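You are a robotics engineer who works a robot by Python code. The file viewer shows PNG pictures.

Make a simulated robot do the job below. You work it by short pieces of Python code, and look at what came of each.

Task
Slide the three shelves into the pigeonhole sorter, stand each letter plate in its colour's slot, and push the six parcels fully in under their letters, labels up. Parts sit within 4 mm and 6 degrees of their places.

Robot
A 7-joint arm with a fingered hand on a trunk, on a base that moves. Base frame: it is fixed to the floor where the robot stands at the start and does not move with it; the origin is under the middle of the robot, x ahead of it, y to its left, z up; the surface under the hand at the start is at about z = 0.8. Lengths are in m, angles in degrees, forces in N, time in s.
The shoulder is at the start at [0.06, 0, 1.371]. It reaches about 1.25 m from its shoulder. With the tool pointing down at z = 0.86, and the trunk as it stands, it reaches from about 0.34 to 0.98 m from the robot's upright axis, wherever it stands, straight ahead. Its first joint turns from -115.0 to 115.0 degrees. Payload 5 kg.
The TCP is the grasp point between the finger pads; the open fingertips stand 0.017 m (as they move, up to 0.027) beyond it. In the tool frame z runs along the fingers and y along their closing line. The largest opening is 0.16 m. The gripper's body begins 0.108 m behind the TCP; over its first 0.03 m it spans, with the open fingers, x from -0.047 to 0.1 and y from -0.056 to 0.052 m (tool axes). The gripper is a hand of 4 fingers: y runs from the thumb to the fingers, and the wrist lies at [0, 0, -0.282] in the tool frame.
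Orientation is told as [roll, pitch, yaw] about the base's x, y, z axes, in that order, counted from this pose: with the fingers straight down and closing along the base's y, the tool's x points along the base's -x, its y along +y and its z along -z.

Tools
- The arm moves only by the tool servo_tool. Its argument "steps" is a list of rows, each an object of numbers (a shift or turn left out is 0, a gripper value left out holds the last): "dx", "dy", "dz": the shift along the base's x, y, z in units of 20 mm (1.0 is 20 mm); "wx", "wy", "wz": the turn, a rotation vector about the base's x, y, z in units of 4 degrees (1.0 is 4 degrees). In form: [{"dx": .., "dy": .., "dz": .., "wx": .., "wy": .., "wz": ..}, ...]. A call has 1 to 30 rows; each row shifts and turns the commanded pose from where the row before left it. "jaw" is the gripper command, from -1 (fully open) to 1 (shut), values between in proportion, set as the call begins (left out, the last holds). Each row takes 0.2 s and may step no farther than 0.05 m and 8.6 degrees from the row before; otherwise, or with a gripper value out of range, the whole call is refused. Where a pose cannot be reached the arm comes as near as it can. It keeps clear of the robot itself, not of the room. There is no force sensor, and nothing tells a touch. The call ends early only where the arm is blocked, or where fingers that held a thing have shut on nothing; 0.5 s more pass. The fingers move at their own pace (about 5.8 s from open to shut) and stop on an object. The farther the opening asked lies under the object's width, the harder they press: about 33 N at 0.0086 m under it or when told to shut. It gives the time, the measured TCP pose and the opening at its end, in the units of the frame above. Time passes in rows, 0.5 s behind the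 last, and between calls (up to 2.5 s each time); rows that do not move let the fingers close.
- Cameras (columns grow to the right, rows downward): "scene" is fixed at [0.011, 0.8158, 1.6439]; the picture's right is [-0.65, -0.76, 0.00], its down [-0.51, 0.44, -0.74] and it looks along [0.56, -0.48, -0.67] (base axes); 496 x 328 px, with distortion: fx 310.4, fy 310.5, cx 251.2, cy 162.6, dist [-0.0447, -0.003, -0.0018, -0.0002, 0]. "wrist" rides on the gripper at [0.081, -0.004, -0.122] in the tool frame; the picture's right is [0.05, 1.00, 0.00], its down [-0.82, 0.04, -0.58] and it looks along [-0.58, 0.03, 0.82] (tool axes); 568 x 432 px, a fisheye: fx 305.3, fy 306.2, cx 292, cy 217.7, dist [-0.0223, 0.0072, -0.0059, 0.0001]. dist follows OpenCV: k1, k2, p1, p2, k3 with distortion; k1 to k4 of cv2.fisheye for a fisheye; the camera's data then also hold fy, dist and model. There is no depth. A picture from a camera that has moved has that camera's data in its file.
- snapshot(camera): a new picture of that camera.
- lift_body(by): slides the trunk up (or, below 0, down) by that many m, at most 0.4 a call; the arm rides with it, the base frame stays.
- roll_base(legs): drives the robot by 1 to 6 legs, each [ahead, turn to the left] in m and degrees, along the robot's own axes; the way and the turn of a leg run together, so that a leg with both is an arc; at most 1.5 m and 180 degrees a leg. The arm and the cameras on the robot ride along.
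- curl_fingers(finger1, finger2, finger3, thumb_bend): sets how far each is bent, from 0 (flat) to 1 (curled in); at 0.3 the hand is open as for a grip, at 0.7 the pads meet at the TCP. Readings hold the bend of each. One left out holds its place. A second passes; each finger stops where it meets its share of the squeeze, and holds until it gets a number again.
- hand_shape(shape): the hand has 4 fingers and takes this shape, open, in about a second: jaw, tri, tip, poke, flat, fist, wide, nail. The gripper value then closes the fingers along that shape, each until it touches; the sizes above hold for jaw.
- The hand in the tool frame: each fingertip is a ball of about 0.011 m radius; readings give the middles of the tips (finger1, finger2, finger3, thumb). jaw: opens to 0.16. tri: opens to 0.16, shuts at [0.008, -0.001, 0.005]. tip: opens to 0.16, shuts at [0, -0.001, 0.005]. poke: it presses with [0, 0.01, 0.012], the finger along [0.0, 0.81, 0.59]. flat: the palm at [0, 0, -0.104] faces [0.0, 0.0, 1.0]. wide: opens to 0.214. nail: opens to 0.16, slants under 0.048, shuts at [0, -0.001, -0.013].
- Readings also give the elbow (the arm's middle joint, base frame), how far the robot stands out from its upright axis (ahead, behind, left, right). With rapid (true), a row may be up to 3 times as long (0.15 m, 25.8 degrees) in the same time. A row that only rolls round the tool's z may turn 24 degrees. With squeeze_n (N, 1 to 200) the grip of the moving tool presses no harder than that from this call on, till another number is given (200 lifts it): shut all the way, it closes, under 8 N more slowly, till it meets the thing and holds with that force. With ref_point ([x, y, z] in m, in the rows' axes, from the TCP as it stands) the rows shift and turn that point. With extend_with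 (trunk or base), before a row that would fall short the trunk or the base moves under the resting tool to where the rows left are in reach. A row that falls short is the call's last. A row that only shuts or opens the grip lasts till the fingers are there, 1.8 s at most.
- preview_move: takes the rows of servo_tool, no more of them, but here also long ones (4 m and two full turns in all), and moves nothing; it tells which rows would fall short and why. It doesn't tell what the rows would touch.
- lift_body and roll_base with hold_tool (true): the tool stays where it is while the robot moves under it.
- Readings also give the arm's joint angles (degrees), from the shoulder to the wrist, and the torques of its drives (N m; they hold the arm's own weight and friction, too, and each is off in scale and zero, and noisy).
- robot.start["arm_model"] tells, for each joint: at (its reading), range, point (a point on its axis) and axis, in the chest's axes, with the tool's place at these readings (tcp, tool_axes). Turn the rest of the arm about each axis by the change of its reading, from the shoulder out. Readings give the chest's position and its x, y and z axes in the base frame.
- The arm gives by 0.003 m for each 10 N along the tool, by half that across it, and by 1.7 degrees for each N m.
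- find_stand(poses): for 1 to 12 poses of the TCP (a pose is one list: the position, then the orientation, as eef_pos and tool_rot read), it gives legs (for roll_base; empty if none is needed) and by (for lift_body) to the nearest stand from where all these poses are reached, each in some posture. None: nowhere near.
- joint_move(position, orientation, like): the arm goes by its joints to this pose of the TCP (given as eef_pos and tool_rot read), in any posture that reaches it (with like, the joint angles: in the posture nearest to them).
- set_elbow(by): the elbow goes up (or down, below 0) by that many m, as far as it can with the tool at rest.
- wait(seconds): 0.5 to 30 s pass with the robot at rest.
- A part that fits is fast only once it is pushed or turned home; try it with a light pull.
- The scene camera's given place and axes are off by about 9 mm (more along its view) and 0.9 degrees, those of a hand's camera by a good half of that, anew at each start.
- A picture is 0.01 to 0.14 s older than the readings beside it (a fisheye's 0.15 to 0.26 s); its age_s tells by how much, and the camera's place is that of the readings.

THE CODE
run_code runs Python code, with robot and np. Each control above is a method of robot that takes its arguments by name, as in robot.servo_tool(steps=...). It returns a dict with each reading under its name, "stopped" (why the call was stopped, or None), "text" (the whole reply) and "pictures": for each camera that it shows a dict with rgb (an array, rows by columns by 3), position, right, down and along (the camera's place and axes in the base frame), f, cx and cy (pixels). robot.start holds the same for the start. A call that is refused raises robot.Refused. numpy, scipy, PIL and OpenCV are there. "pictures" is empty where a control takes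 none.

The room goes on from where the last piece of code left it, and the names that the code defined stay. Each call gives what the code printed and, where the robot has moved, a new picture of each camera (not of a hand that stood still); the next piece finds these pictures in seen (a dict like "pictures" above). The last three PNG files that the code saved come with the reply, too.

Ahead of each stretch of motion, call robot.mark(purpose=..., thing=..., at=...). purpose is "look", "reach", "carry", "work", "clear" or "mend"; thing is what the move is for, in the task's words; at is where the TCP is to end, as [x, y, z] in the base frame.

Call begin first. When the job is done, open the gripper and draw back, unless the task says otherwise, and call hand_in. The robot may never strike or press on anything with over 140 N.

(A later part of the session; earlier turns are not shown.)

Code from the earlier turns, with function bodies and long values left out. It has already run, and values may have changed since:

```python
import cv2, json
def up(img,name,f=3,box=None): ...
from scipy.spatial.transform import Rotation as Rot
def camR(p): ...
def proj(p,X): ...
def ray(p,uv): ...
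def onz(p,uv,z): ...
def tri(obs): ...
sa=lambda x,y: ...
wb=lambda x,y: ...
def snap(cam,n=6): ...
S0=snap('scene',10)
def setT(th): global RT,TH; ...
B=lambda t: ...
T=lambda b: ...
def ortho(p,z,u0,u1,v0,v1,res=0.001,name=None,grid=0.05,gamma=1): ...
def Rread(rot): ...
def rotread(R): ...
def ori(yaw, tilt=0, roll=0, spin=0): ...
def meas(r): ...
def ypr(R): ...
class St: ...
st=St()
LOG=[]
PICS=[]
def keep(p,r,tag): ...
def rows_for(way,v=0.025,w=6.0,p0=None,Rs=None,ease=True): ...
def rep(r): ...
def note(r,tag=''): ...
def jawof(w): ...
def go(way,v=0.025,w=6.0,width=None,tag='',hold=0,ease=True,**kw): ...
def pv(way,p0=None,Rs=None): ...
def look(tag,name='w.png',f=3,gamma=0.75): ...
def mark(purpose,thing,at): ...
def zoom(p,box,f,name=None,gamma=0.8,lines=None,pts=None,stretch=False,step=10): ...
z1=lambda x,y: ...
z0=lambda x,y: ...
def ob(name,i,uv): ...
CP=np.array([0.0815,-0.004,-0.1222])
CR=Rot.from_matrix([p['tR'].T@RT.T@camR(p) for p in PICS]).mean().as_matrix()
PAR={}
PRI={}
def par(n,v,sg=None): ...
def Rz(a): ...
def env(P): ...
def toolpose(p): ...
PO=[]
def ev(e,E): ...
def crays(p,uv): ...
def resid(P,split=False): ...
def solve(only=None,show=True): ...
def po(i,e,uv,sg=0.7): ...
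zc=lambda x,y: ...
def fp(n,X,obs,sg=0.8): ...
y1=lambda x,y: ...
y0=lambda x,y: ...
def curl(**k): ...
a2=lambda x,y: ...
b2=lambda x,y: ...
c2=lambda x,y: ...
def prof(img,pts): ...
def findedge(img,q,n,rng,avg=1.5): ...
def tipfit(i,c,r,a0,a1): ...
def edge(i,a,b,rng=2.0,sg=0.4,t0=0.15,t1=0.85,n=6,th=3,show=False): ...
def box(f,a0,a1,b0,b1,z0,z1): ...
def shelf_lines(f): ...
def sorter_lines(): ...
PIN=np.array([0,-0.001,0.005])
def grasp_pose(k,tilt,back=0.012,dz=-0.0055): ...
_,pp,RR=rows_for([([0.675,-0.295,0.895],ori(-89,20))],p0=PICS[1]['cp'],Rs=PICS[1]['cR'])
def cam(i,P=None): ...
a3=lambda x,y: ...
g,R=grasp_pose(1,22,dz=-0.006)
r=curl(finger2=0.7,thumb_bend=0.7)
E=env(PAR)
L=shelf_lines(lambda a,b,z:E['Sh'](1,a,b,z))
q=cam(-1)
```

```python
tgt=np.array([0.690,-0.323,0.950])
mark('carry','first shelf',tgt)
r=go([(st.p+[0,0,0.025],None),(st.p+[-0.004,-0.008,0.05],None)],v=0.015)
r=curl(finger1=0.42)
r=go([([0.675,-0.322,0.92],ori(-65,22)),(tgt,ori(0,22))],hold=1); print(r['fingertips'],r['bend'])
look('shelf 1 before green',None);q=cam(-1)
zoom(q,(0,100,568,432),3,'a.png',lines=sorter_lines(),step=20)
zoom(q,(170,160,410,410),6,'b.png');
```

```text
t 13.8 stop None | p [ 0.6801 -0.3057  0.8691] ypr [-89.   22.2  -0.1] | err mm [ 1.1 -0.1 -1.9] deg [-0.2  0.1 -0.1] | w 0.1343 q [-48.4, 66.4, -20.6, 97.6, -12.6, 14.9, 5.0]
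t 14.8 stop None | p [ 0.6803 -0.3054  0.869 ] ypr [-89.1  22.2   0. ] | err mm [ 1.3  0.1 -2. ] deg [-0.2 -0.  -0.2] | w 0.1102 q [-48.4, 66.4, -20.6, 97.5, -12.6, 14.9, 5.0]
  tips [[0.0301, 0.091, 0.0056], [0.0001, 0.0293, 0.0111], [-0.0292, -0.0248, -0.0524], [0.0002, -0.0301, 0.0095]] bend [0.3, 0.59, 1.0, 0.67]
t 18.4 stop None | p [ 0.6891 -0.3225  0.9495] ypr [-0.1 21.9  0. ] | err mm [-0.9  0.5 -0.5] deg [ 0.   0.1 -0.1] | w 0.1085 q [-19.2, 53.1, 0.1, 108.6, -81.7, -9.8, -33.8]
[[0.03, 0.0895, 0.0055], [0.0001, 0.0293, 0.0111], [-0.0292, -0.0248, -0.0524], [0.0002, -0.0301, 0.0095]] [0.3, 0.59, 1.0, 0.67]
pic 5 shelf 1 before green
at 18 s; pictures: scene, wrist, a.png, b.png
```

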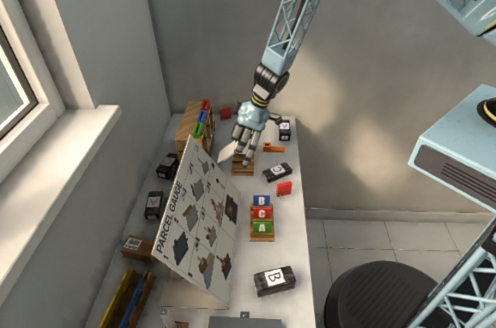

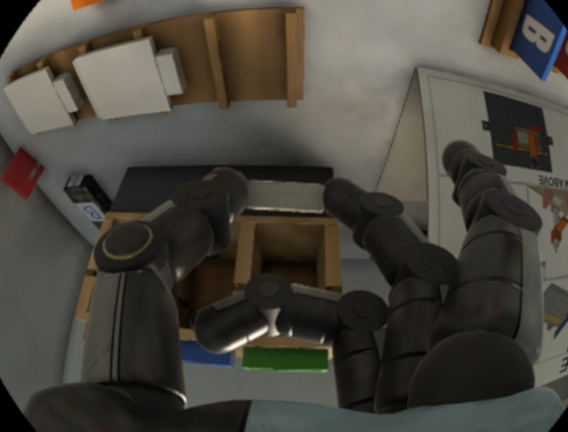

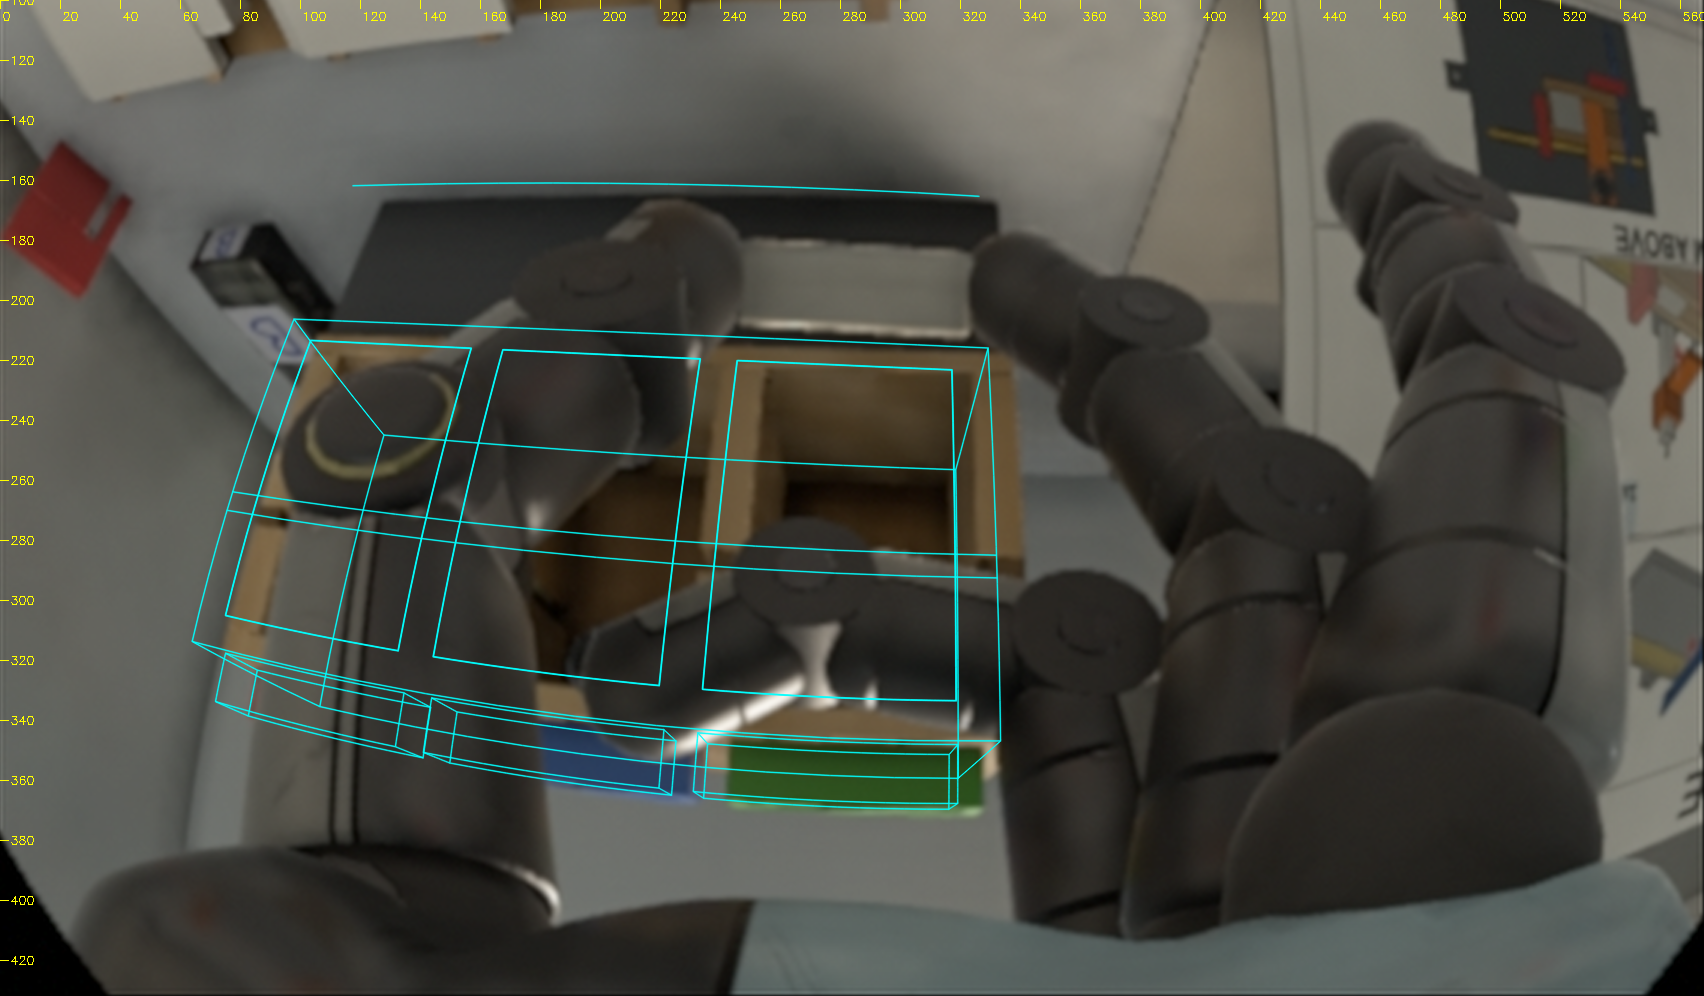

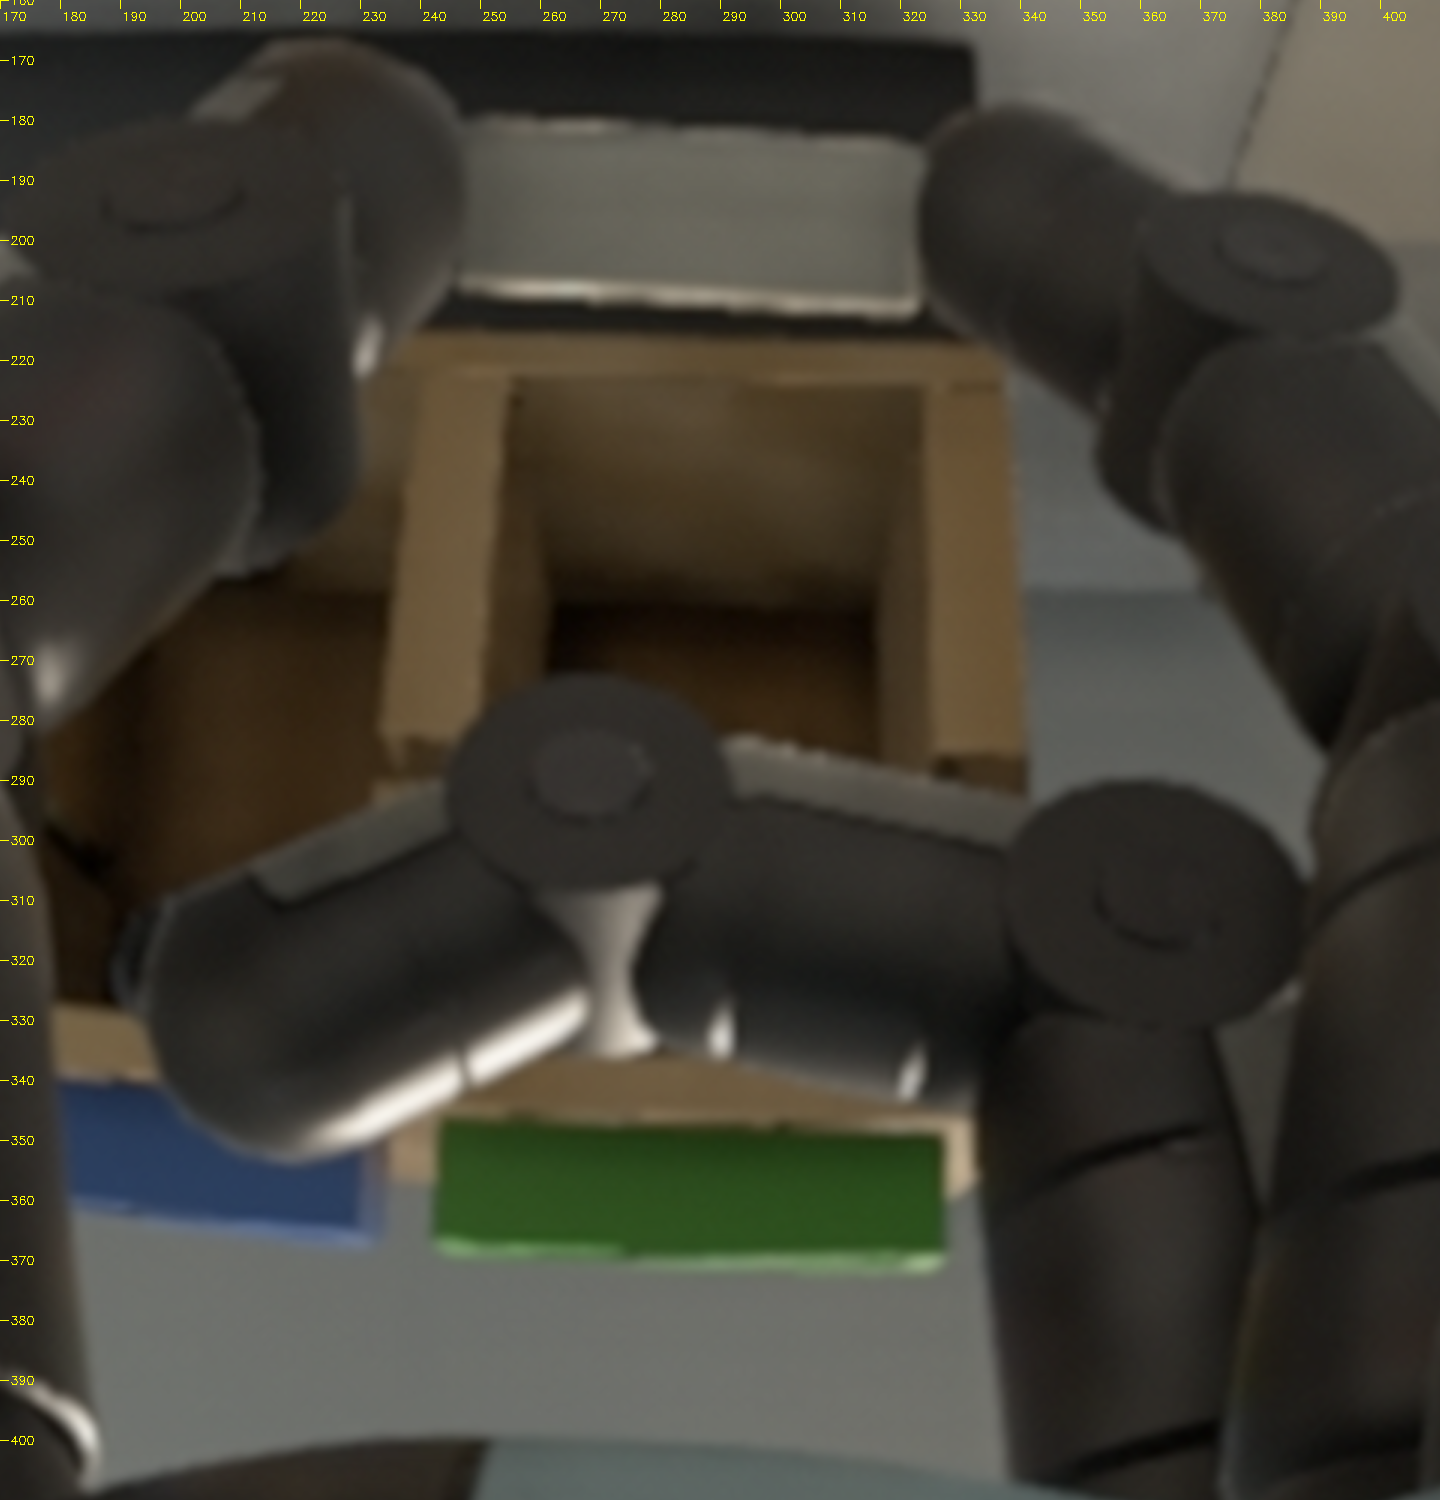

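```python
S2=snap('scene'); zoom(S2,(185,100,285,200),11,'s.png')
zoom(PICS[5],(0,0,320,140),5,'a.png')
zoom(PICS[5],(50,150,180,350),7,'b.png'); print(st.last['text'])
```

```text
time_s: 18.4
eef_pos: [0.7083, 0.2779, 0.9495]
tool_rot: [0.0, -21.9, 46.4]
grip_width: 0.1085
shape: fingers
bend: [0.3, 0.59, 1.0, 0.67]
fingertips: [[0.03, 0.0895, 0.0055], [0.0001, 0.0293, 0.0111], [-0.0292, -0.0248, -0.0524], [0.0002, -0.0301, 0.0095]]
joint angles: [-19.2, 53.1, 0.1, 108.6, -81.7, -9.8, -33.8]
joint torques: [0.53, -50.7, 0.45, -7.25, -0.07, -0.74, 0.26]
elbow: [0.4597, 0.1394, 1.6344]
joints allow a turn about the tool's z of: [360.0, -150.0]
trunk travel left (down, up): [-0.726, 0.264]
robot x, y, heading: [-0.0013, -0.0001, -0.2]
stands out: [0.762, 0.31, 0.35, 0.35]
chest position: [-0.0002, -0.0006, 1.3706]
chest axes: [[1.0, 0.0002, -0.0003], [-0.0002, 1.0, 0.0], [0.0003, 0.0, 1.0]]
at 18 s; pictures: s.png, a.png, b.png
```

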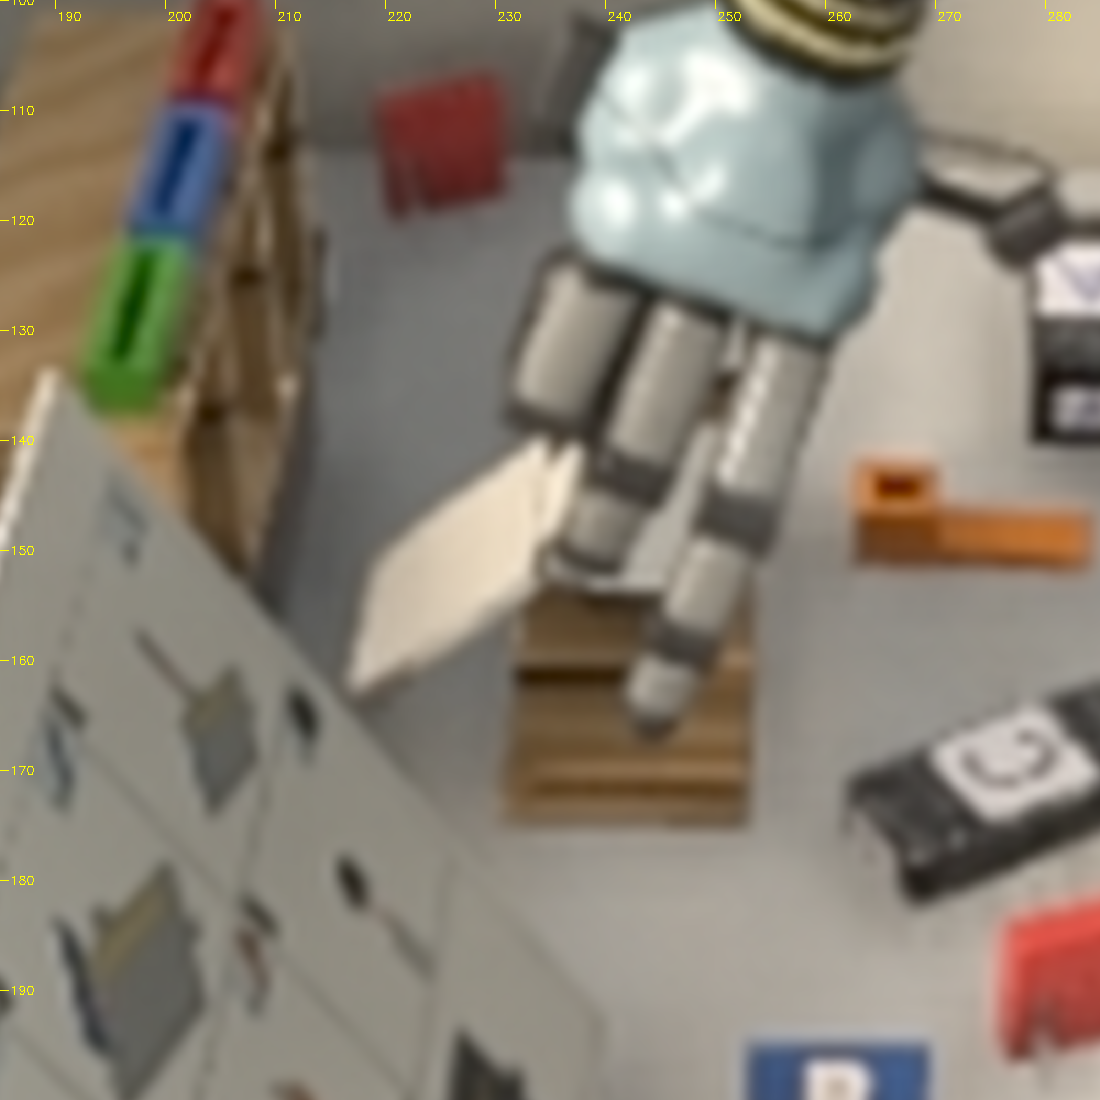

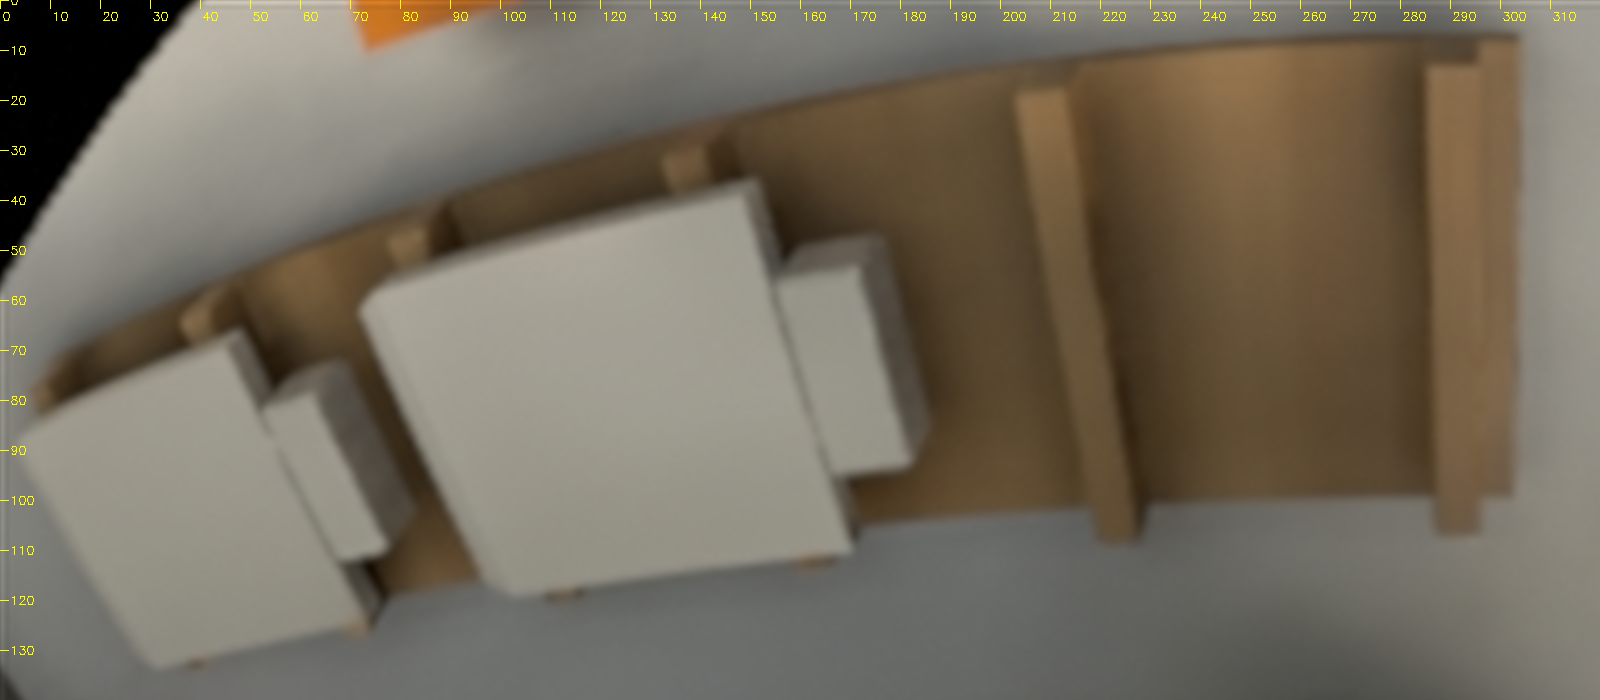

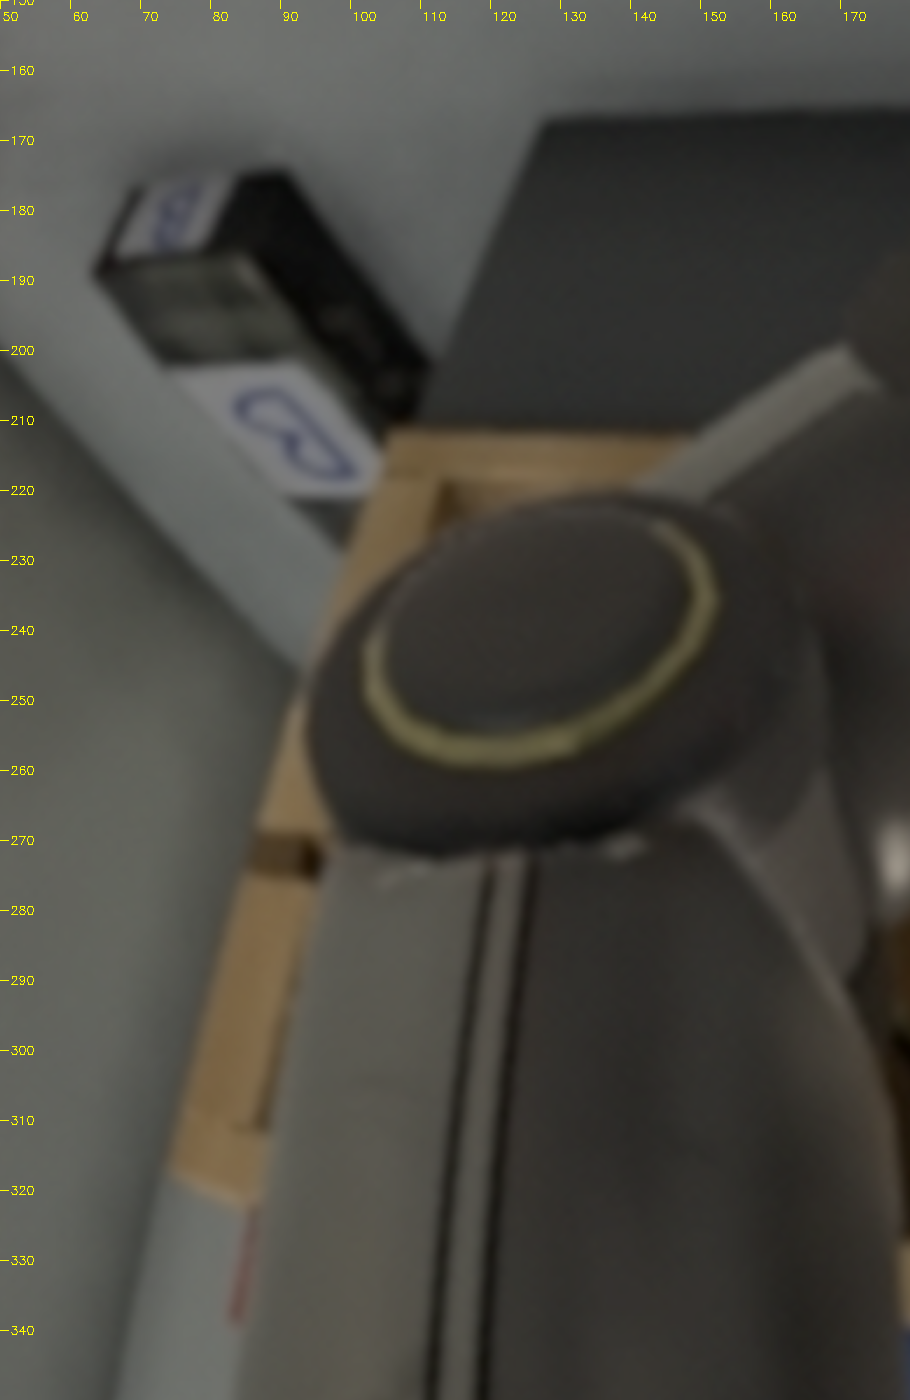

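```python
a5=lambda x,y:np.array([x/5,y/5]); b5=lambda x,y:np.array([50+x/7,150+y/7]); c5=lambda x,y:np.array([170+x/6,160+y/6])
n0=len(PO)
for e,uv in [('Sh(2,0,-sw,0)',(745,195)),('Sh(2,0,sw,0)',(853,552)),('Sh(2,-tl,-tw,0)',(860,265)),('Sh(2,-tl,tw,0)',(913,467)),('Sh(2,-tl,-tw,-th)',(882,233)),('Sh(3,0,-sw,0)',(226,340)),('Sh(3,0,sw,0)',(371,622)),('Sh(3,-tl,-tw,0)',(313,392)),('Sh(3,-tl,tw,0)',(390,553)),("Pt('rc')",(1520,42))]: po(5,e,a5(*uv))
for e,uv in [('So(0,-W,z0)',(543,119)),('So(0,-W,z1)',(389,428)),('So(0,-W,z4)',(168,1178)),('So(0,-W+wt,z2)',(441,482)),('So(0,-W,zg-gh/2)',(258,830)),('So(0,-W,zg+gh/2)',(245,876))]: po(5,e,b5(*uv))
for e,uv in [('So(0,W,z0)',(975,44)),('So(0,W,z1)',(1003,343)),('So(0,W-wt,z2)',(923,386)),('So(0,pit/2+wt/2,z2)',(511,377)),('So(0,W,zg-gh/2)',(1028,753)),('So(0,W-wt,zg-gh/2)',(932,753)),('So(0,pit/2-wt/2,zg-gh/2)',(382,735)),('So(0,pit/2-wt/2,zg+gh/2)',(376,784)),('So(sl_u0,pit+sl_w,z4)',(945,1132)),('So(sl_u0,pit-sl_w,z4)',(439,1118)),('So(sl_u0,pit+sl_w,z5)',(947,1254)),('So(sl_u0,pit-sl_w,z5)',(432,1238))]: po(5,e,c5(*uv))
po(5,"Pt('bb')",(416,67),1.2)
for o,e in zip(PO[n0:],resid(PAR,True)[n0:]): print(o[1],(e*o[3]).round(1))
solve()
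def showres(th=1.5):
    for o,e in zip(PO,resid(PAR,True)):
        if np.abs(e*o[3]).max()>th: print(o[0],o[1],(e*o[3]).round(1))
    for i in range(len(PICS)):
        if 'n%dx'%i in PAR: print(i,np.array([PAR['n%d%s'%(i,k)]*1000 for k in['x','y','z','rx','ry','rz']]).round(1))
showres(); print(resid(PAR,True)[len(PO):len(PO)+2])
```

```text
Sh(2,0,-sw,0) [-5.1 -9.1]
Sh(2,0,sw,0) [-6.6 -6.6]
Sh(2,-tl,-tw,0) [-4.9 -7.3]
Sh(2,-tl,tw,0) [-5.9 -6.6]
Sh(2,-tl,-tw,-th) [-4.  -7.5]
Sh(3,0,-sw,0) [-5.8 -8.8]
Sh(3,0,sw,0) [-7.8 -7.8]
Sh(3,-tl,-tw,0) [-6.2 -8.6]
Sh(3,-tl,tw,0) [-7.  -8.6]
Pt('rc') [-0.9 -5.8]
So(0,-W,z0) [-10.2  -5.2]
So(0,-W,z1) [-7.7 -4.9]
So(0,-W,z4) [-10.1  -4.6]
So(0,-W+wt,z2) [-9.6 -5.5]
So(0,-W,zg-gh/2) [-9.5 -4.8]
So(0,-W,zg+gh/2) [-9.5 -5.2]
So(0,W,z0) [-6.2 -2.1]
So(0,W,z1) [-8.  -1.3]
So(0,W-wt,z2) [-6.7 -1.2]
So(0,pit/2+wt/2,z2) [-9.6 -2.8]
So(0,W,zg-gh/2) [-9.3 -0.6]
So(0,W-wt,zg-gh/2) [-7.1 -0.9]
So(0,pit/2-wt/2,zg-gh/2) [-8.7 -2.3]
So(0,pit/2-wt/2,zg+gh/2) [-8.6 -3. ]
So(sl_u0,pit+sl_w,z4) [-8.4 -0.7]
So(sl_u0,pit-sl_w,z4) [-10.7  -2.2]
So(sl_u0,pit+sl_w,z5) [-8.8 -1.3]
So(sl_u0,pit-sl_w,z5) [-11.   -2.6]
Pt('bb') [-2.2 -0.4]
rms 1.11 hx 0.0004±0.7; hrx 0.0026±1.7; cx 0.0009±6.9; crx 0.0076±5.6; hy 0.0053±0.7; hry 0.0014±2.7; cy 0.0006±6.7; cry -0.0048±5.9; hz -0.0041±1.1; hrz -0.0073±2.6; cz 0.0005±6.9; crz 0.0032±7.2; su 0.8180±0.8; sv -0.3992±0.9; sy 0.0099±4.2; z0 0.8056±1.3; z1 0.8728±1.2; z2 0.8817±1.2; zg 0.9477±1.1; z3 0.9878±1.2; z4 0.9990±1.1; pit 0.0808±0.3; wt 0.0129±0.4; D 0.0910±1.1; sl_u0 0.0064±0.5; sl_u1 0.0266±0.8; sl_w 0.0354±0.3; z5 1.0163±1.1; zs 0.8249±1.1; sw 0.0371±0.1; sl 0.0864±0.4; tw 0.0200±0.1; tl 0.0163±0.3; th 0.0127±0.3; gh 0.0078±0.6; sth 0.0060±0.3; s1u 0.6826±0.6; s1v -0.3076±0.6; s1y 0.0244±4.1; s2u 0.6859±0.7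; s2v -0.4292±0.7; s2y 0.0257±5.6; s3u 0.6896±1.1; s3v -0.5493±1.1; s3y 0.0175±7.0; oh_u 0.5905±1.1; oh_v -0.4734±2.3; oh_z 0.8310±2.0; rc_u 0.6390±0.7; rc_v -0.3123±0.8; rc_z 0.8027±1.5; bb_u 0.6844±1.4; bb_v -0.2109±1.2; bb_z 0.7981±3.1; bt_u 0.8307±4.6; bt_v -0.2103±2.6; bt_z 1.0702±5.2; cl_u 0.5481±1.1; cl_v -0.3227±1.4; cl_z 0.8278±2.3; lag 0.1102±40.4
0 So(0,W,z0) [-0.6 -1.7]
1 So(0,-W,z0) [-1.5  0.6]
0 So(0,-W,z1) [1.6 0. ]
S Pt('bb') [-0.6  1.6]
2 So(0,-W,z0) [-1.6  1.5]
5 So(0,-W,z0) [-3.   0.1]
0 [ 0.5  0.7 -0.1  0.5  0.9  2.7]
1 [ 1.1  0.6 -0.4  0.2 -0.2  2.3]
2 [-0.2 -0.5 -0.1 -0.9  0.  -0.6]
3 [-0.6 -0.1  0.   0.  -0.  -0.1]
5 [ -0.6  -0.7   0.5   0.8  -0.1 -25.1]
[array([-0.5324, -0.2979]), array([-0.757 ,  0.6511])]
at 18 s; pictures: none, as the robot has not moved
```

```python
mark('mend','first shelf',st.p)
r=robot.servo_tool(steps=[{}],squeeze_n=200); note(r); print(r['fingertips'],r['bend'])
look('still',None)
a=PICS[5]['rgb'].mean(2);b=PICS[6]['rgb'].mean(2)
up((255*(np.dstack([a,b,b])/255)**.7).astype(np.uint8),'a.png',3)
S3=snap('scene'); zoom(S3,(185,100,285,200),11,'s.png');
```

```text
t 19.0 stop None | p [ 0.6887 -0.3222  0.9492] ypr [-0.3 21.9  0.2] | err mm [-1.3  0.8 -0.8] deg [ 0.2  0.1 -0.3] | w 0.0999 q [-19.2, 53.2, 0.1, 108.7, -81.8, -9.9, -33.7]
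[[0.0302, 0.0804, 0.0069], [0.0001, 0.0293, 0.0111], [-0.0292, -0.0248, -0.0524], [0.0002, -0.0301, 0.0095]] [0.35, 0.59, 1.0, 0.67]
pic 6 still
at 19 s; pictures: scene, wrist, a.png, s.png
```

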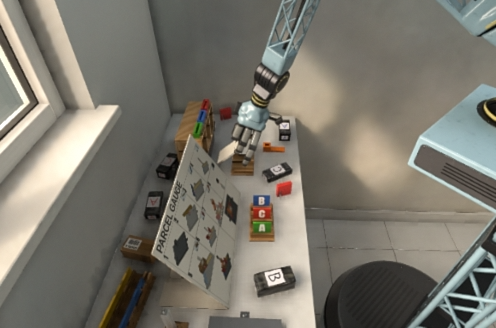

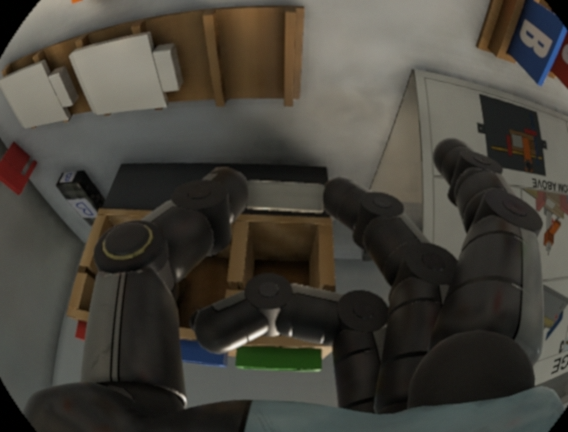

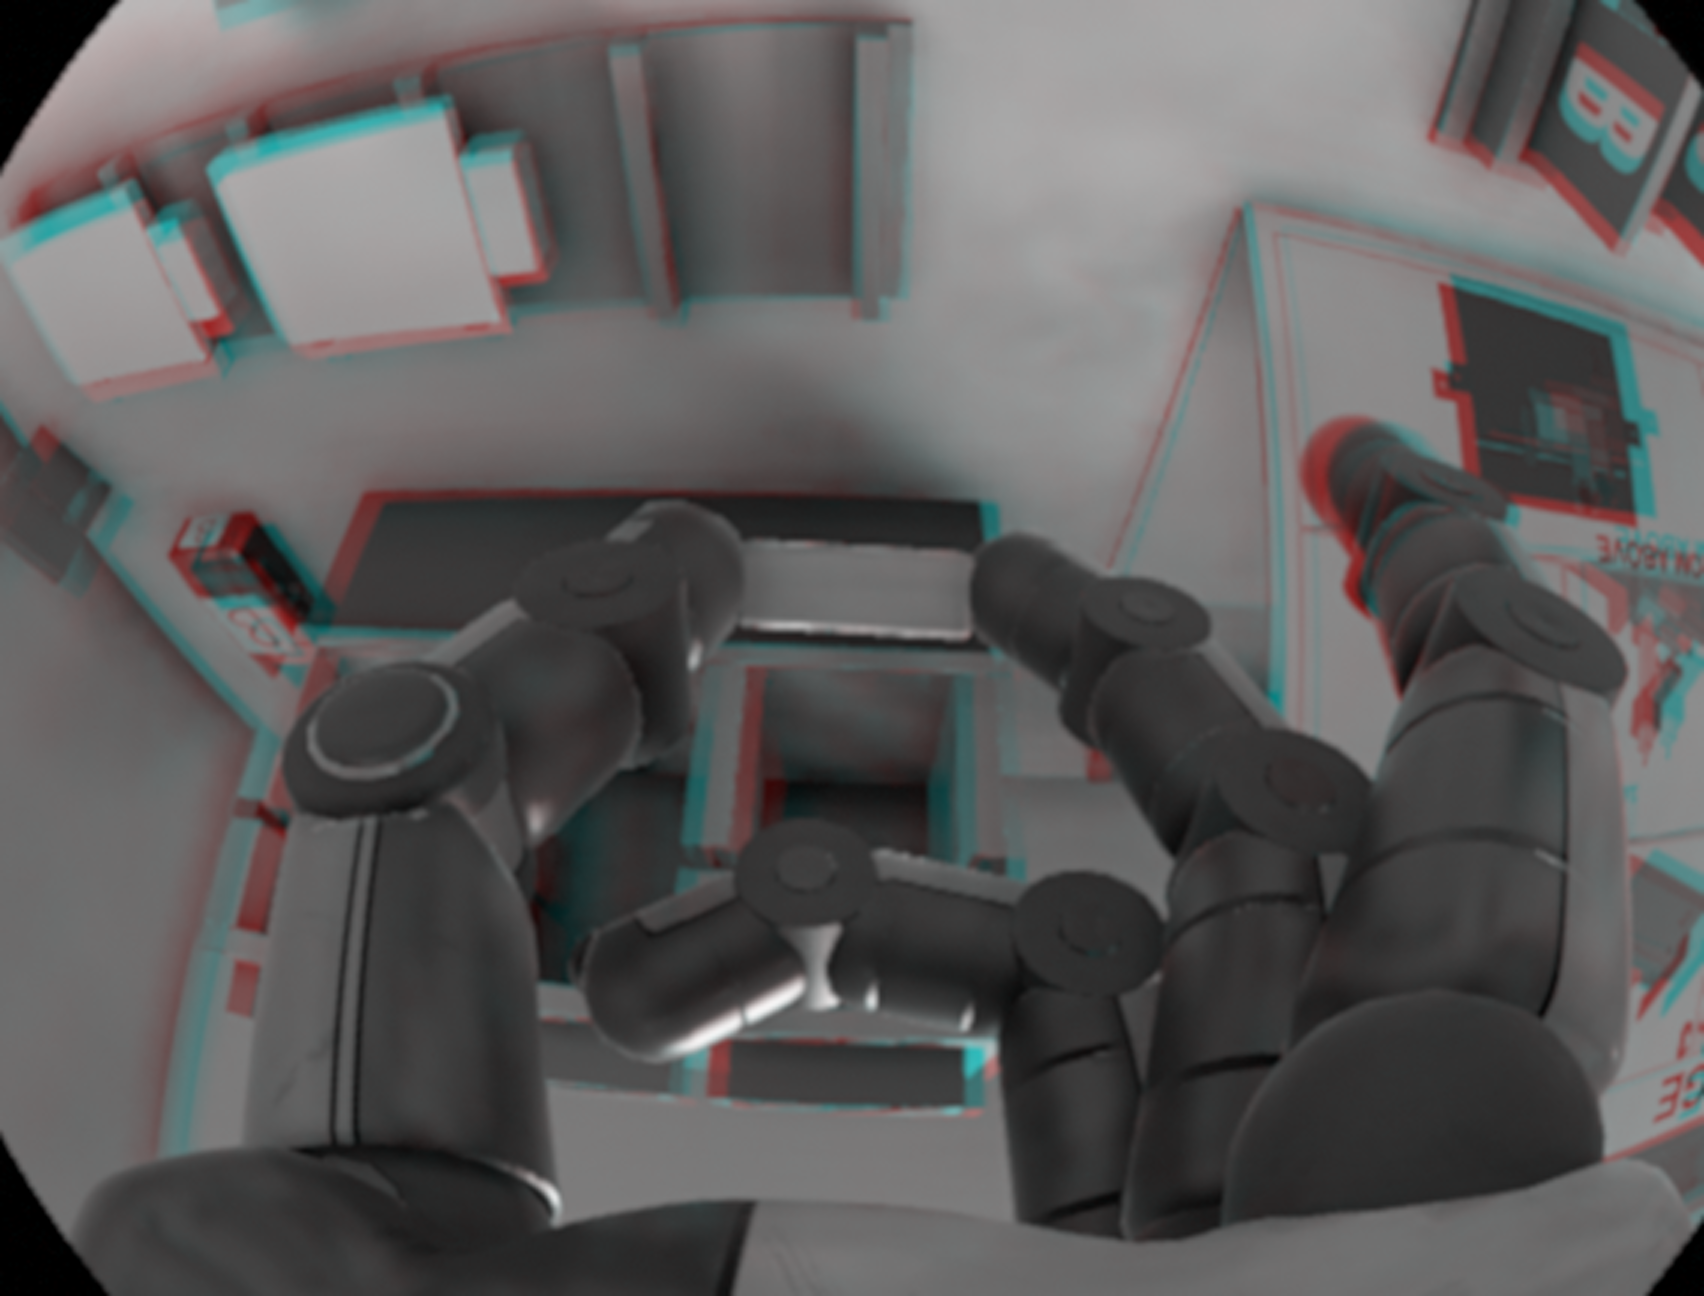

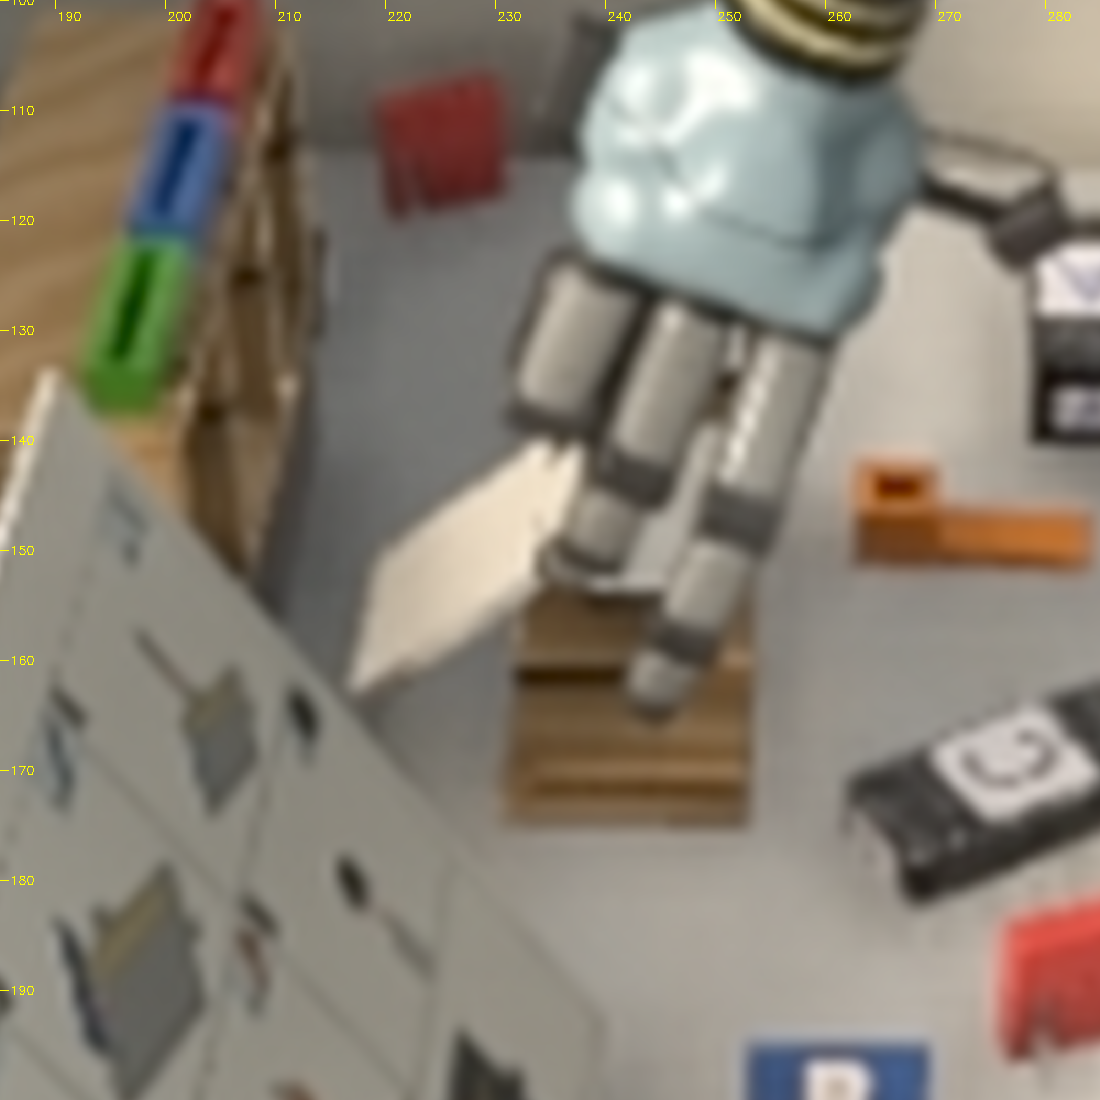

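```python
for l in LOG[-6:]: print(l[1]['time_s'],l[1]['fingertips'],l[1]['bend'])
# pic 5 was lagging: free its yaw; carry its points over to pic 6
PRI['n5rz']=(0,0.05)
for k in ['n5x','n5y','n5z']: PRI[k]=(0,0.002)
for k in ['n5rx','n5ry']: PRI[k]=(0,0.005)
for k in ['n1rz','n2rz']: PRI[k]=(0,0.004)
def track(i,j,uv,guess=None,h=9):
    a=cv2.cvtColor(PICS[i]['rgb'],cv2.COLOR_RGB2GRAY);b=cv2.cvtColor(PICS[j]['rgb'],cv2.COLOR_RGB2GRAY)
    p0=np.float32([uv]);p1=np.float32([uv if guess is None else guess])
    p1,ok,err=cv2.calcOpticalFlowPyrLK(a,b,p0,p1,winSize=(h,h),maxLevel=0,flags=cv2.OPTFLOW_USE_INITIAL_FLOW,criteria=(3,50,0.001),minEigThreshold=1e-6)
    return p1[0],err[0,0]
solve(show=False)
E=env(PAR)
for i,e,uv,sg in list(PO):
    if i==5:
        X=B(ev(e,E));g=uv+proj(cam(6),X)-proj(cam(5),X);u,er=track(5,6,uv,g)
        print(e,(u-g).round(1),round(float(er),1))
        if np.abs(u-g).max()<2.5 and er<3: po(6,e,u,sg)
PO[:]=[o for o in PO if o[1]!='So(0,-W,z0)']
solve();showres()
```

```text
10.9 [[0.0303, 0.1151, -0.0083], [-0.0007, 0.0392, 0.0084], [-0.0292, -0.0248, -0.0524], [0.0005, -0.041, 0.0041]] [0.1, 0.55, 1.0, 0.56]
12.3 [[0.0303, 0.1151, -0.0083], [0.0003, 0.0275, 0.0103], [-0.0292, -0.0248, -0.0524], [-0.0002, -0.0328, 0.0079]] [0.1, 0.6, 1.0, 0.65]
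13.8 [[0.0303, 0.1151, -0.0083], [0.0001, 0.0293, 0.0111], [-0.0292, -0.0248, -0.0524], [0.0002, -0.0301, 0.0095]] [0.1, 0.59, 1.0, 0.67]
14.8 [[0.0301, 0.091, 0.0056], [0.0001, 0.0293, 0.0111], [-0.0292, -0.0248, -0.0524], [0.0002, -0.0301, 0.0095]] [0.3, 0.59, 1.0, 0.67]
18.4 [[0.03, 0.0895, 0.0055], [0.0001, 0.0293, 0.0111], [-0.0292, -0.0248, -0.0524], [0.0002, -0.0301, 0.0095]] [0.3, 0.59, 1.0, 0.67]
19.0 [[0.0302, 0.0804, 0.0069], [0.0001, 0.0293, 0.0111], [-0.0292, -0.0248, -0.0524], [0.0002, -0.0301, 0.0095]] [0.35, 0.59, 1.0, 0.67]
Sh(2,0,-sw,0) [1.8 0.9] 2.8
Sh(2,0,sw,0) [1.8 0.5] 2.4
Sh(2,-tl,-tw,0) [1.9 0.6] 2.7
Sh(2,-tl,tw,0) [1.1 0.9] 1.7
Sh(2,-tl,-tw,-th) [1.  0.7] 1.3
Sh(3,0,-sw,0) [1.3 0.3] 2.1
Sh(3,0,sw,0) [ 1.3 -0.3] 4.3
Sh(3,-tl,-tw,0) [1.  0.2] 2.8
Sh(3,-tl,tw,0) [1.  0.4] 2.0
Pt('rc') [1.  1.4] 2.4
So(0,-W,z0) [0.4 0.4] 2.1
So(0,-W,z1) [-0.1  0.7] 3.4
So(0,-W,z4) [-0.5  2.5] 3.4
So(0,-W+wt,z2) [0.7 0.7] 3.3
So(0,-W,zg-gh/2) [0.5 0.1] 2.0
So(0,-W,zg+gh/2) [0.8 0.3] 1.9
So(0,W,z0) [-0.3  0.2] 1.7
So(0,W,z1) [ 3.  -2.3] 3.7
So(0,W-wt,z2) [-0.  1.] 2.3
So(0,pit/2+wt/2,z2) [0.3 0.2] 3.6
So(0,W,zg-gh/2) [ 0.4 -0.8] 1.2
So(0,W-wt,zg-gh/2) [ 3.3 -1.1] 13.3
So(0,pit/2-wt/2,zg-gh/2) [ 0.9 -0.7] 1.2
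So(0,pit/2-wt/2,zg+gh/2) [1.2 0. ] 2.2
So(sl_u0,pit+sl_w,z4) [ 1.6 -0.8] 22.1
So(sl_u0,pit-sl_w,z4) [2.2 3.3] 12.9
So(sl_u0,pit+sl_w,z5) [ 0.9 -0.9] 1.8
So(sl_u0,pit-sl_w,z5) [ 1.2 -0.5] 1.9
Pt('bb') [-0.6  1. ] 2.5
rms 0.55 hx -0.0012±0.7; hrx 0.0038±1.6; cx 0.0032±6.9; crx 0.0067±5.6; hy 0.0048±0.6; hry 0.0013±2.5; cy 0.0006±6.7; cry -0.0033±5.9; hz -0.0026±1.0; hrz -0.0036±2.6; cz 0.0002±6.9; crz 0.0076±7.3; su 0.8169±0.8; sv -0.4017±0.7; sy 0.0010±4.1; z0 0.8055±1.3; z1 0.8717±1.1; z2 0.8807±1.1; zg 0.9464±1.1; z3 0.9865±1.2; z4 0.9975±1.1; pit 0.0806±0.3; wt 0.0134±0.3; D 0.0915±1.1; sl_u0 0.0067±0.5; sl_u1 0.0269±0.8; sl_w 0.0352±0.2; z5 1.0148±1.1; zs 0.8238±1.0; sw 0.0370±0.1; sl 0.0861±0.4; tw 0.0200±0.1; tl 0.0162±0.2; th 0.0127±0.3; gh 0.0078±0.4; sth 0.0059±0.3; s1u 0.6824±0.5; s1v -0.3090±0.5; s1y 0.0200±4.0; s2u 0.6851±0.7; s2v -0.4300±0.7; s2y 0.0186±5.2; s3u 0.6877±1.0; s3v -0.5497±1.0; s3y 0.0167±6.6; oh_u 0.5897±1.1; oh_v -0.4742±2.3; oh_z 0.8294±2.0; rc_u 0.6393±0.6; rc_v -0.3127±0.6; rc_z 0.8030±1.4; bb_u 0.6850±1.3; bb_v -0.2125±1.1; bb_z 0.7984±2.7; bt_u 0.8305±4.6; bt_v -0.2128±2.6; bt_z 1.0694±5.2; cl_u 0.5480±1.1; cl_v -0.3236±1.4; cl_z 0.8261±2.2; lag 0.0788±44.0
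0 Pt('bb') [-1.5  0.6]
0 [ 0.3  0.   0.1 -0.2  0.6  0.5]
1 [ 0.5  0.7 -0.4  0.5 -0.3  0.8]
2 [-0.1 -0.5 -0.1 -0.4  0.1 -1.8]
3 [-0.4  0.  -0.2  0.   0.1 -0.3]
5 [ -1.4  -1.2   0.3  -1.6   0.7 -36.2]
6 [-0.1 -0.1  0.6  0.3 -0.1  0.2]
at 19 s; pictures: none, as the robot has not moved
```

```python
_env=env
def env(P):
    E=_env(P);C={}
    def Hd(n,i,a,b,z):
        if (n,i) not in C:
            q=cam(i,P);C[n,i]=(q['tp']+q['tR']@[P[n+k] for k in'xyz'],q['tR']@heldR(n,P))
        o,R=C[n,i];return o+R@[a,b,z]
    E['Hd']=Hd;return E
def heldR(n,P=None):
    P=P or PAR
    return ori(0,np.degrees(P[n+'t'])).T@Rot.from_euler('ZX',[P[n+'w'],P[n+'r']]).as_matrix()
def newheld(n,o,tilt,sg=0.005,sa=0.05,stl=0.3):
    for k,x in zip('xyz',o): par(n+k,x,sg)
    par(n+'t',np.radians(tilt),stl);par(n+'w',0,sa);par(n+'r',0,sa)
newheld('H1',np.array([0,0,0.01])+ori(0,57).T@[0.012,0,0.007],57)
for e,uv in [('-tl,-tw,-th',(466,116)),('-tl,tw,-th',(925,141)),('-tl,-tw,0',(456,279)),('-tl,tw,0',(921,303))]: po(6,"Hd('H1',6,%s)"%e,c5(*uv),1)
s5=lambda x,y:np.array([185+x/11,100+y/11])
po('S',"Hd('H1',6,sl,sw,-0.002)",s5(346,697));po('S',"Hd('H1',6,sl,-sw,-0.002)",s5(373,560));po('S',"Hd('H1',6,0,-sw,0)",s5(546,436))
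solve(lambda k:k[:2]=='H1');print(np.degrees(PAR['H1t']))
E=env(PAR);f=lambda a,b,z:E['Hd']('H1',6,a,b,z);L=shelf_lines(f)
print(f(PAR['sl'],0,-0.003),[heldR('H1').T@(t-[PAR['H1'+k] for k in'xyz']) for t in PICS[6]['tips'][[1,3]]])
zoom(cam(6),(200,160,370,240),8,'a.png',lines=L);zoom(cam(S3),(185,100,285,200),11,'s.png',lines=L+sorter_lines());
```

```text
rms 0.56 H1x -0.0126±0.8; H1y 0.0013±0.5; H1z 0.0191±1.5; H1t 1.0504±24.8; H1w -0.0188±28.4; H1r 0.0037±13.6
60.185013874795416
[ 0.7737 -0.3223  0.8814] [array([-0.0138,  0.0277, -0.0071]), array([-0.0141, -0.0317, -0.0062])]
at 19 s; pictures: a.png, s.png
```

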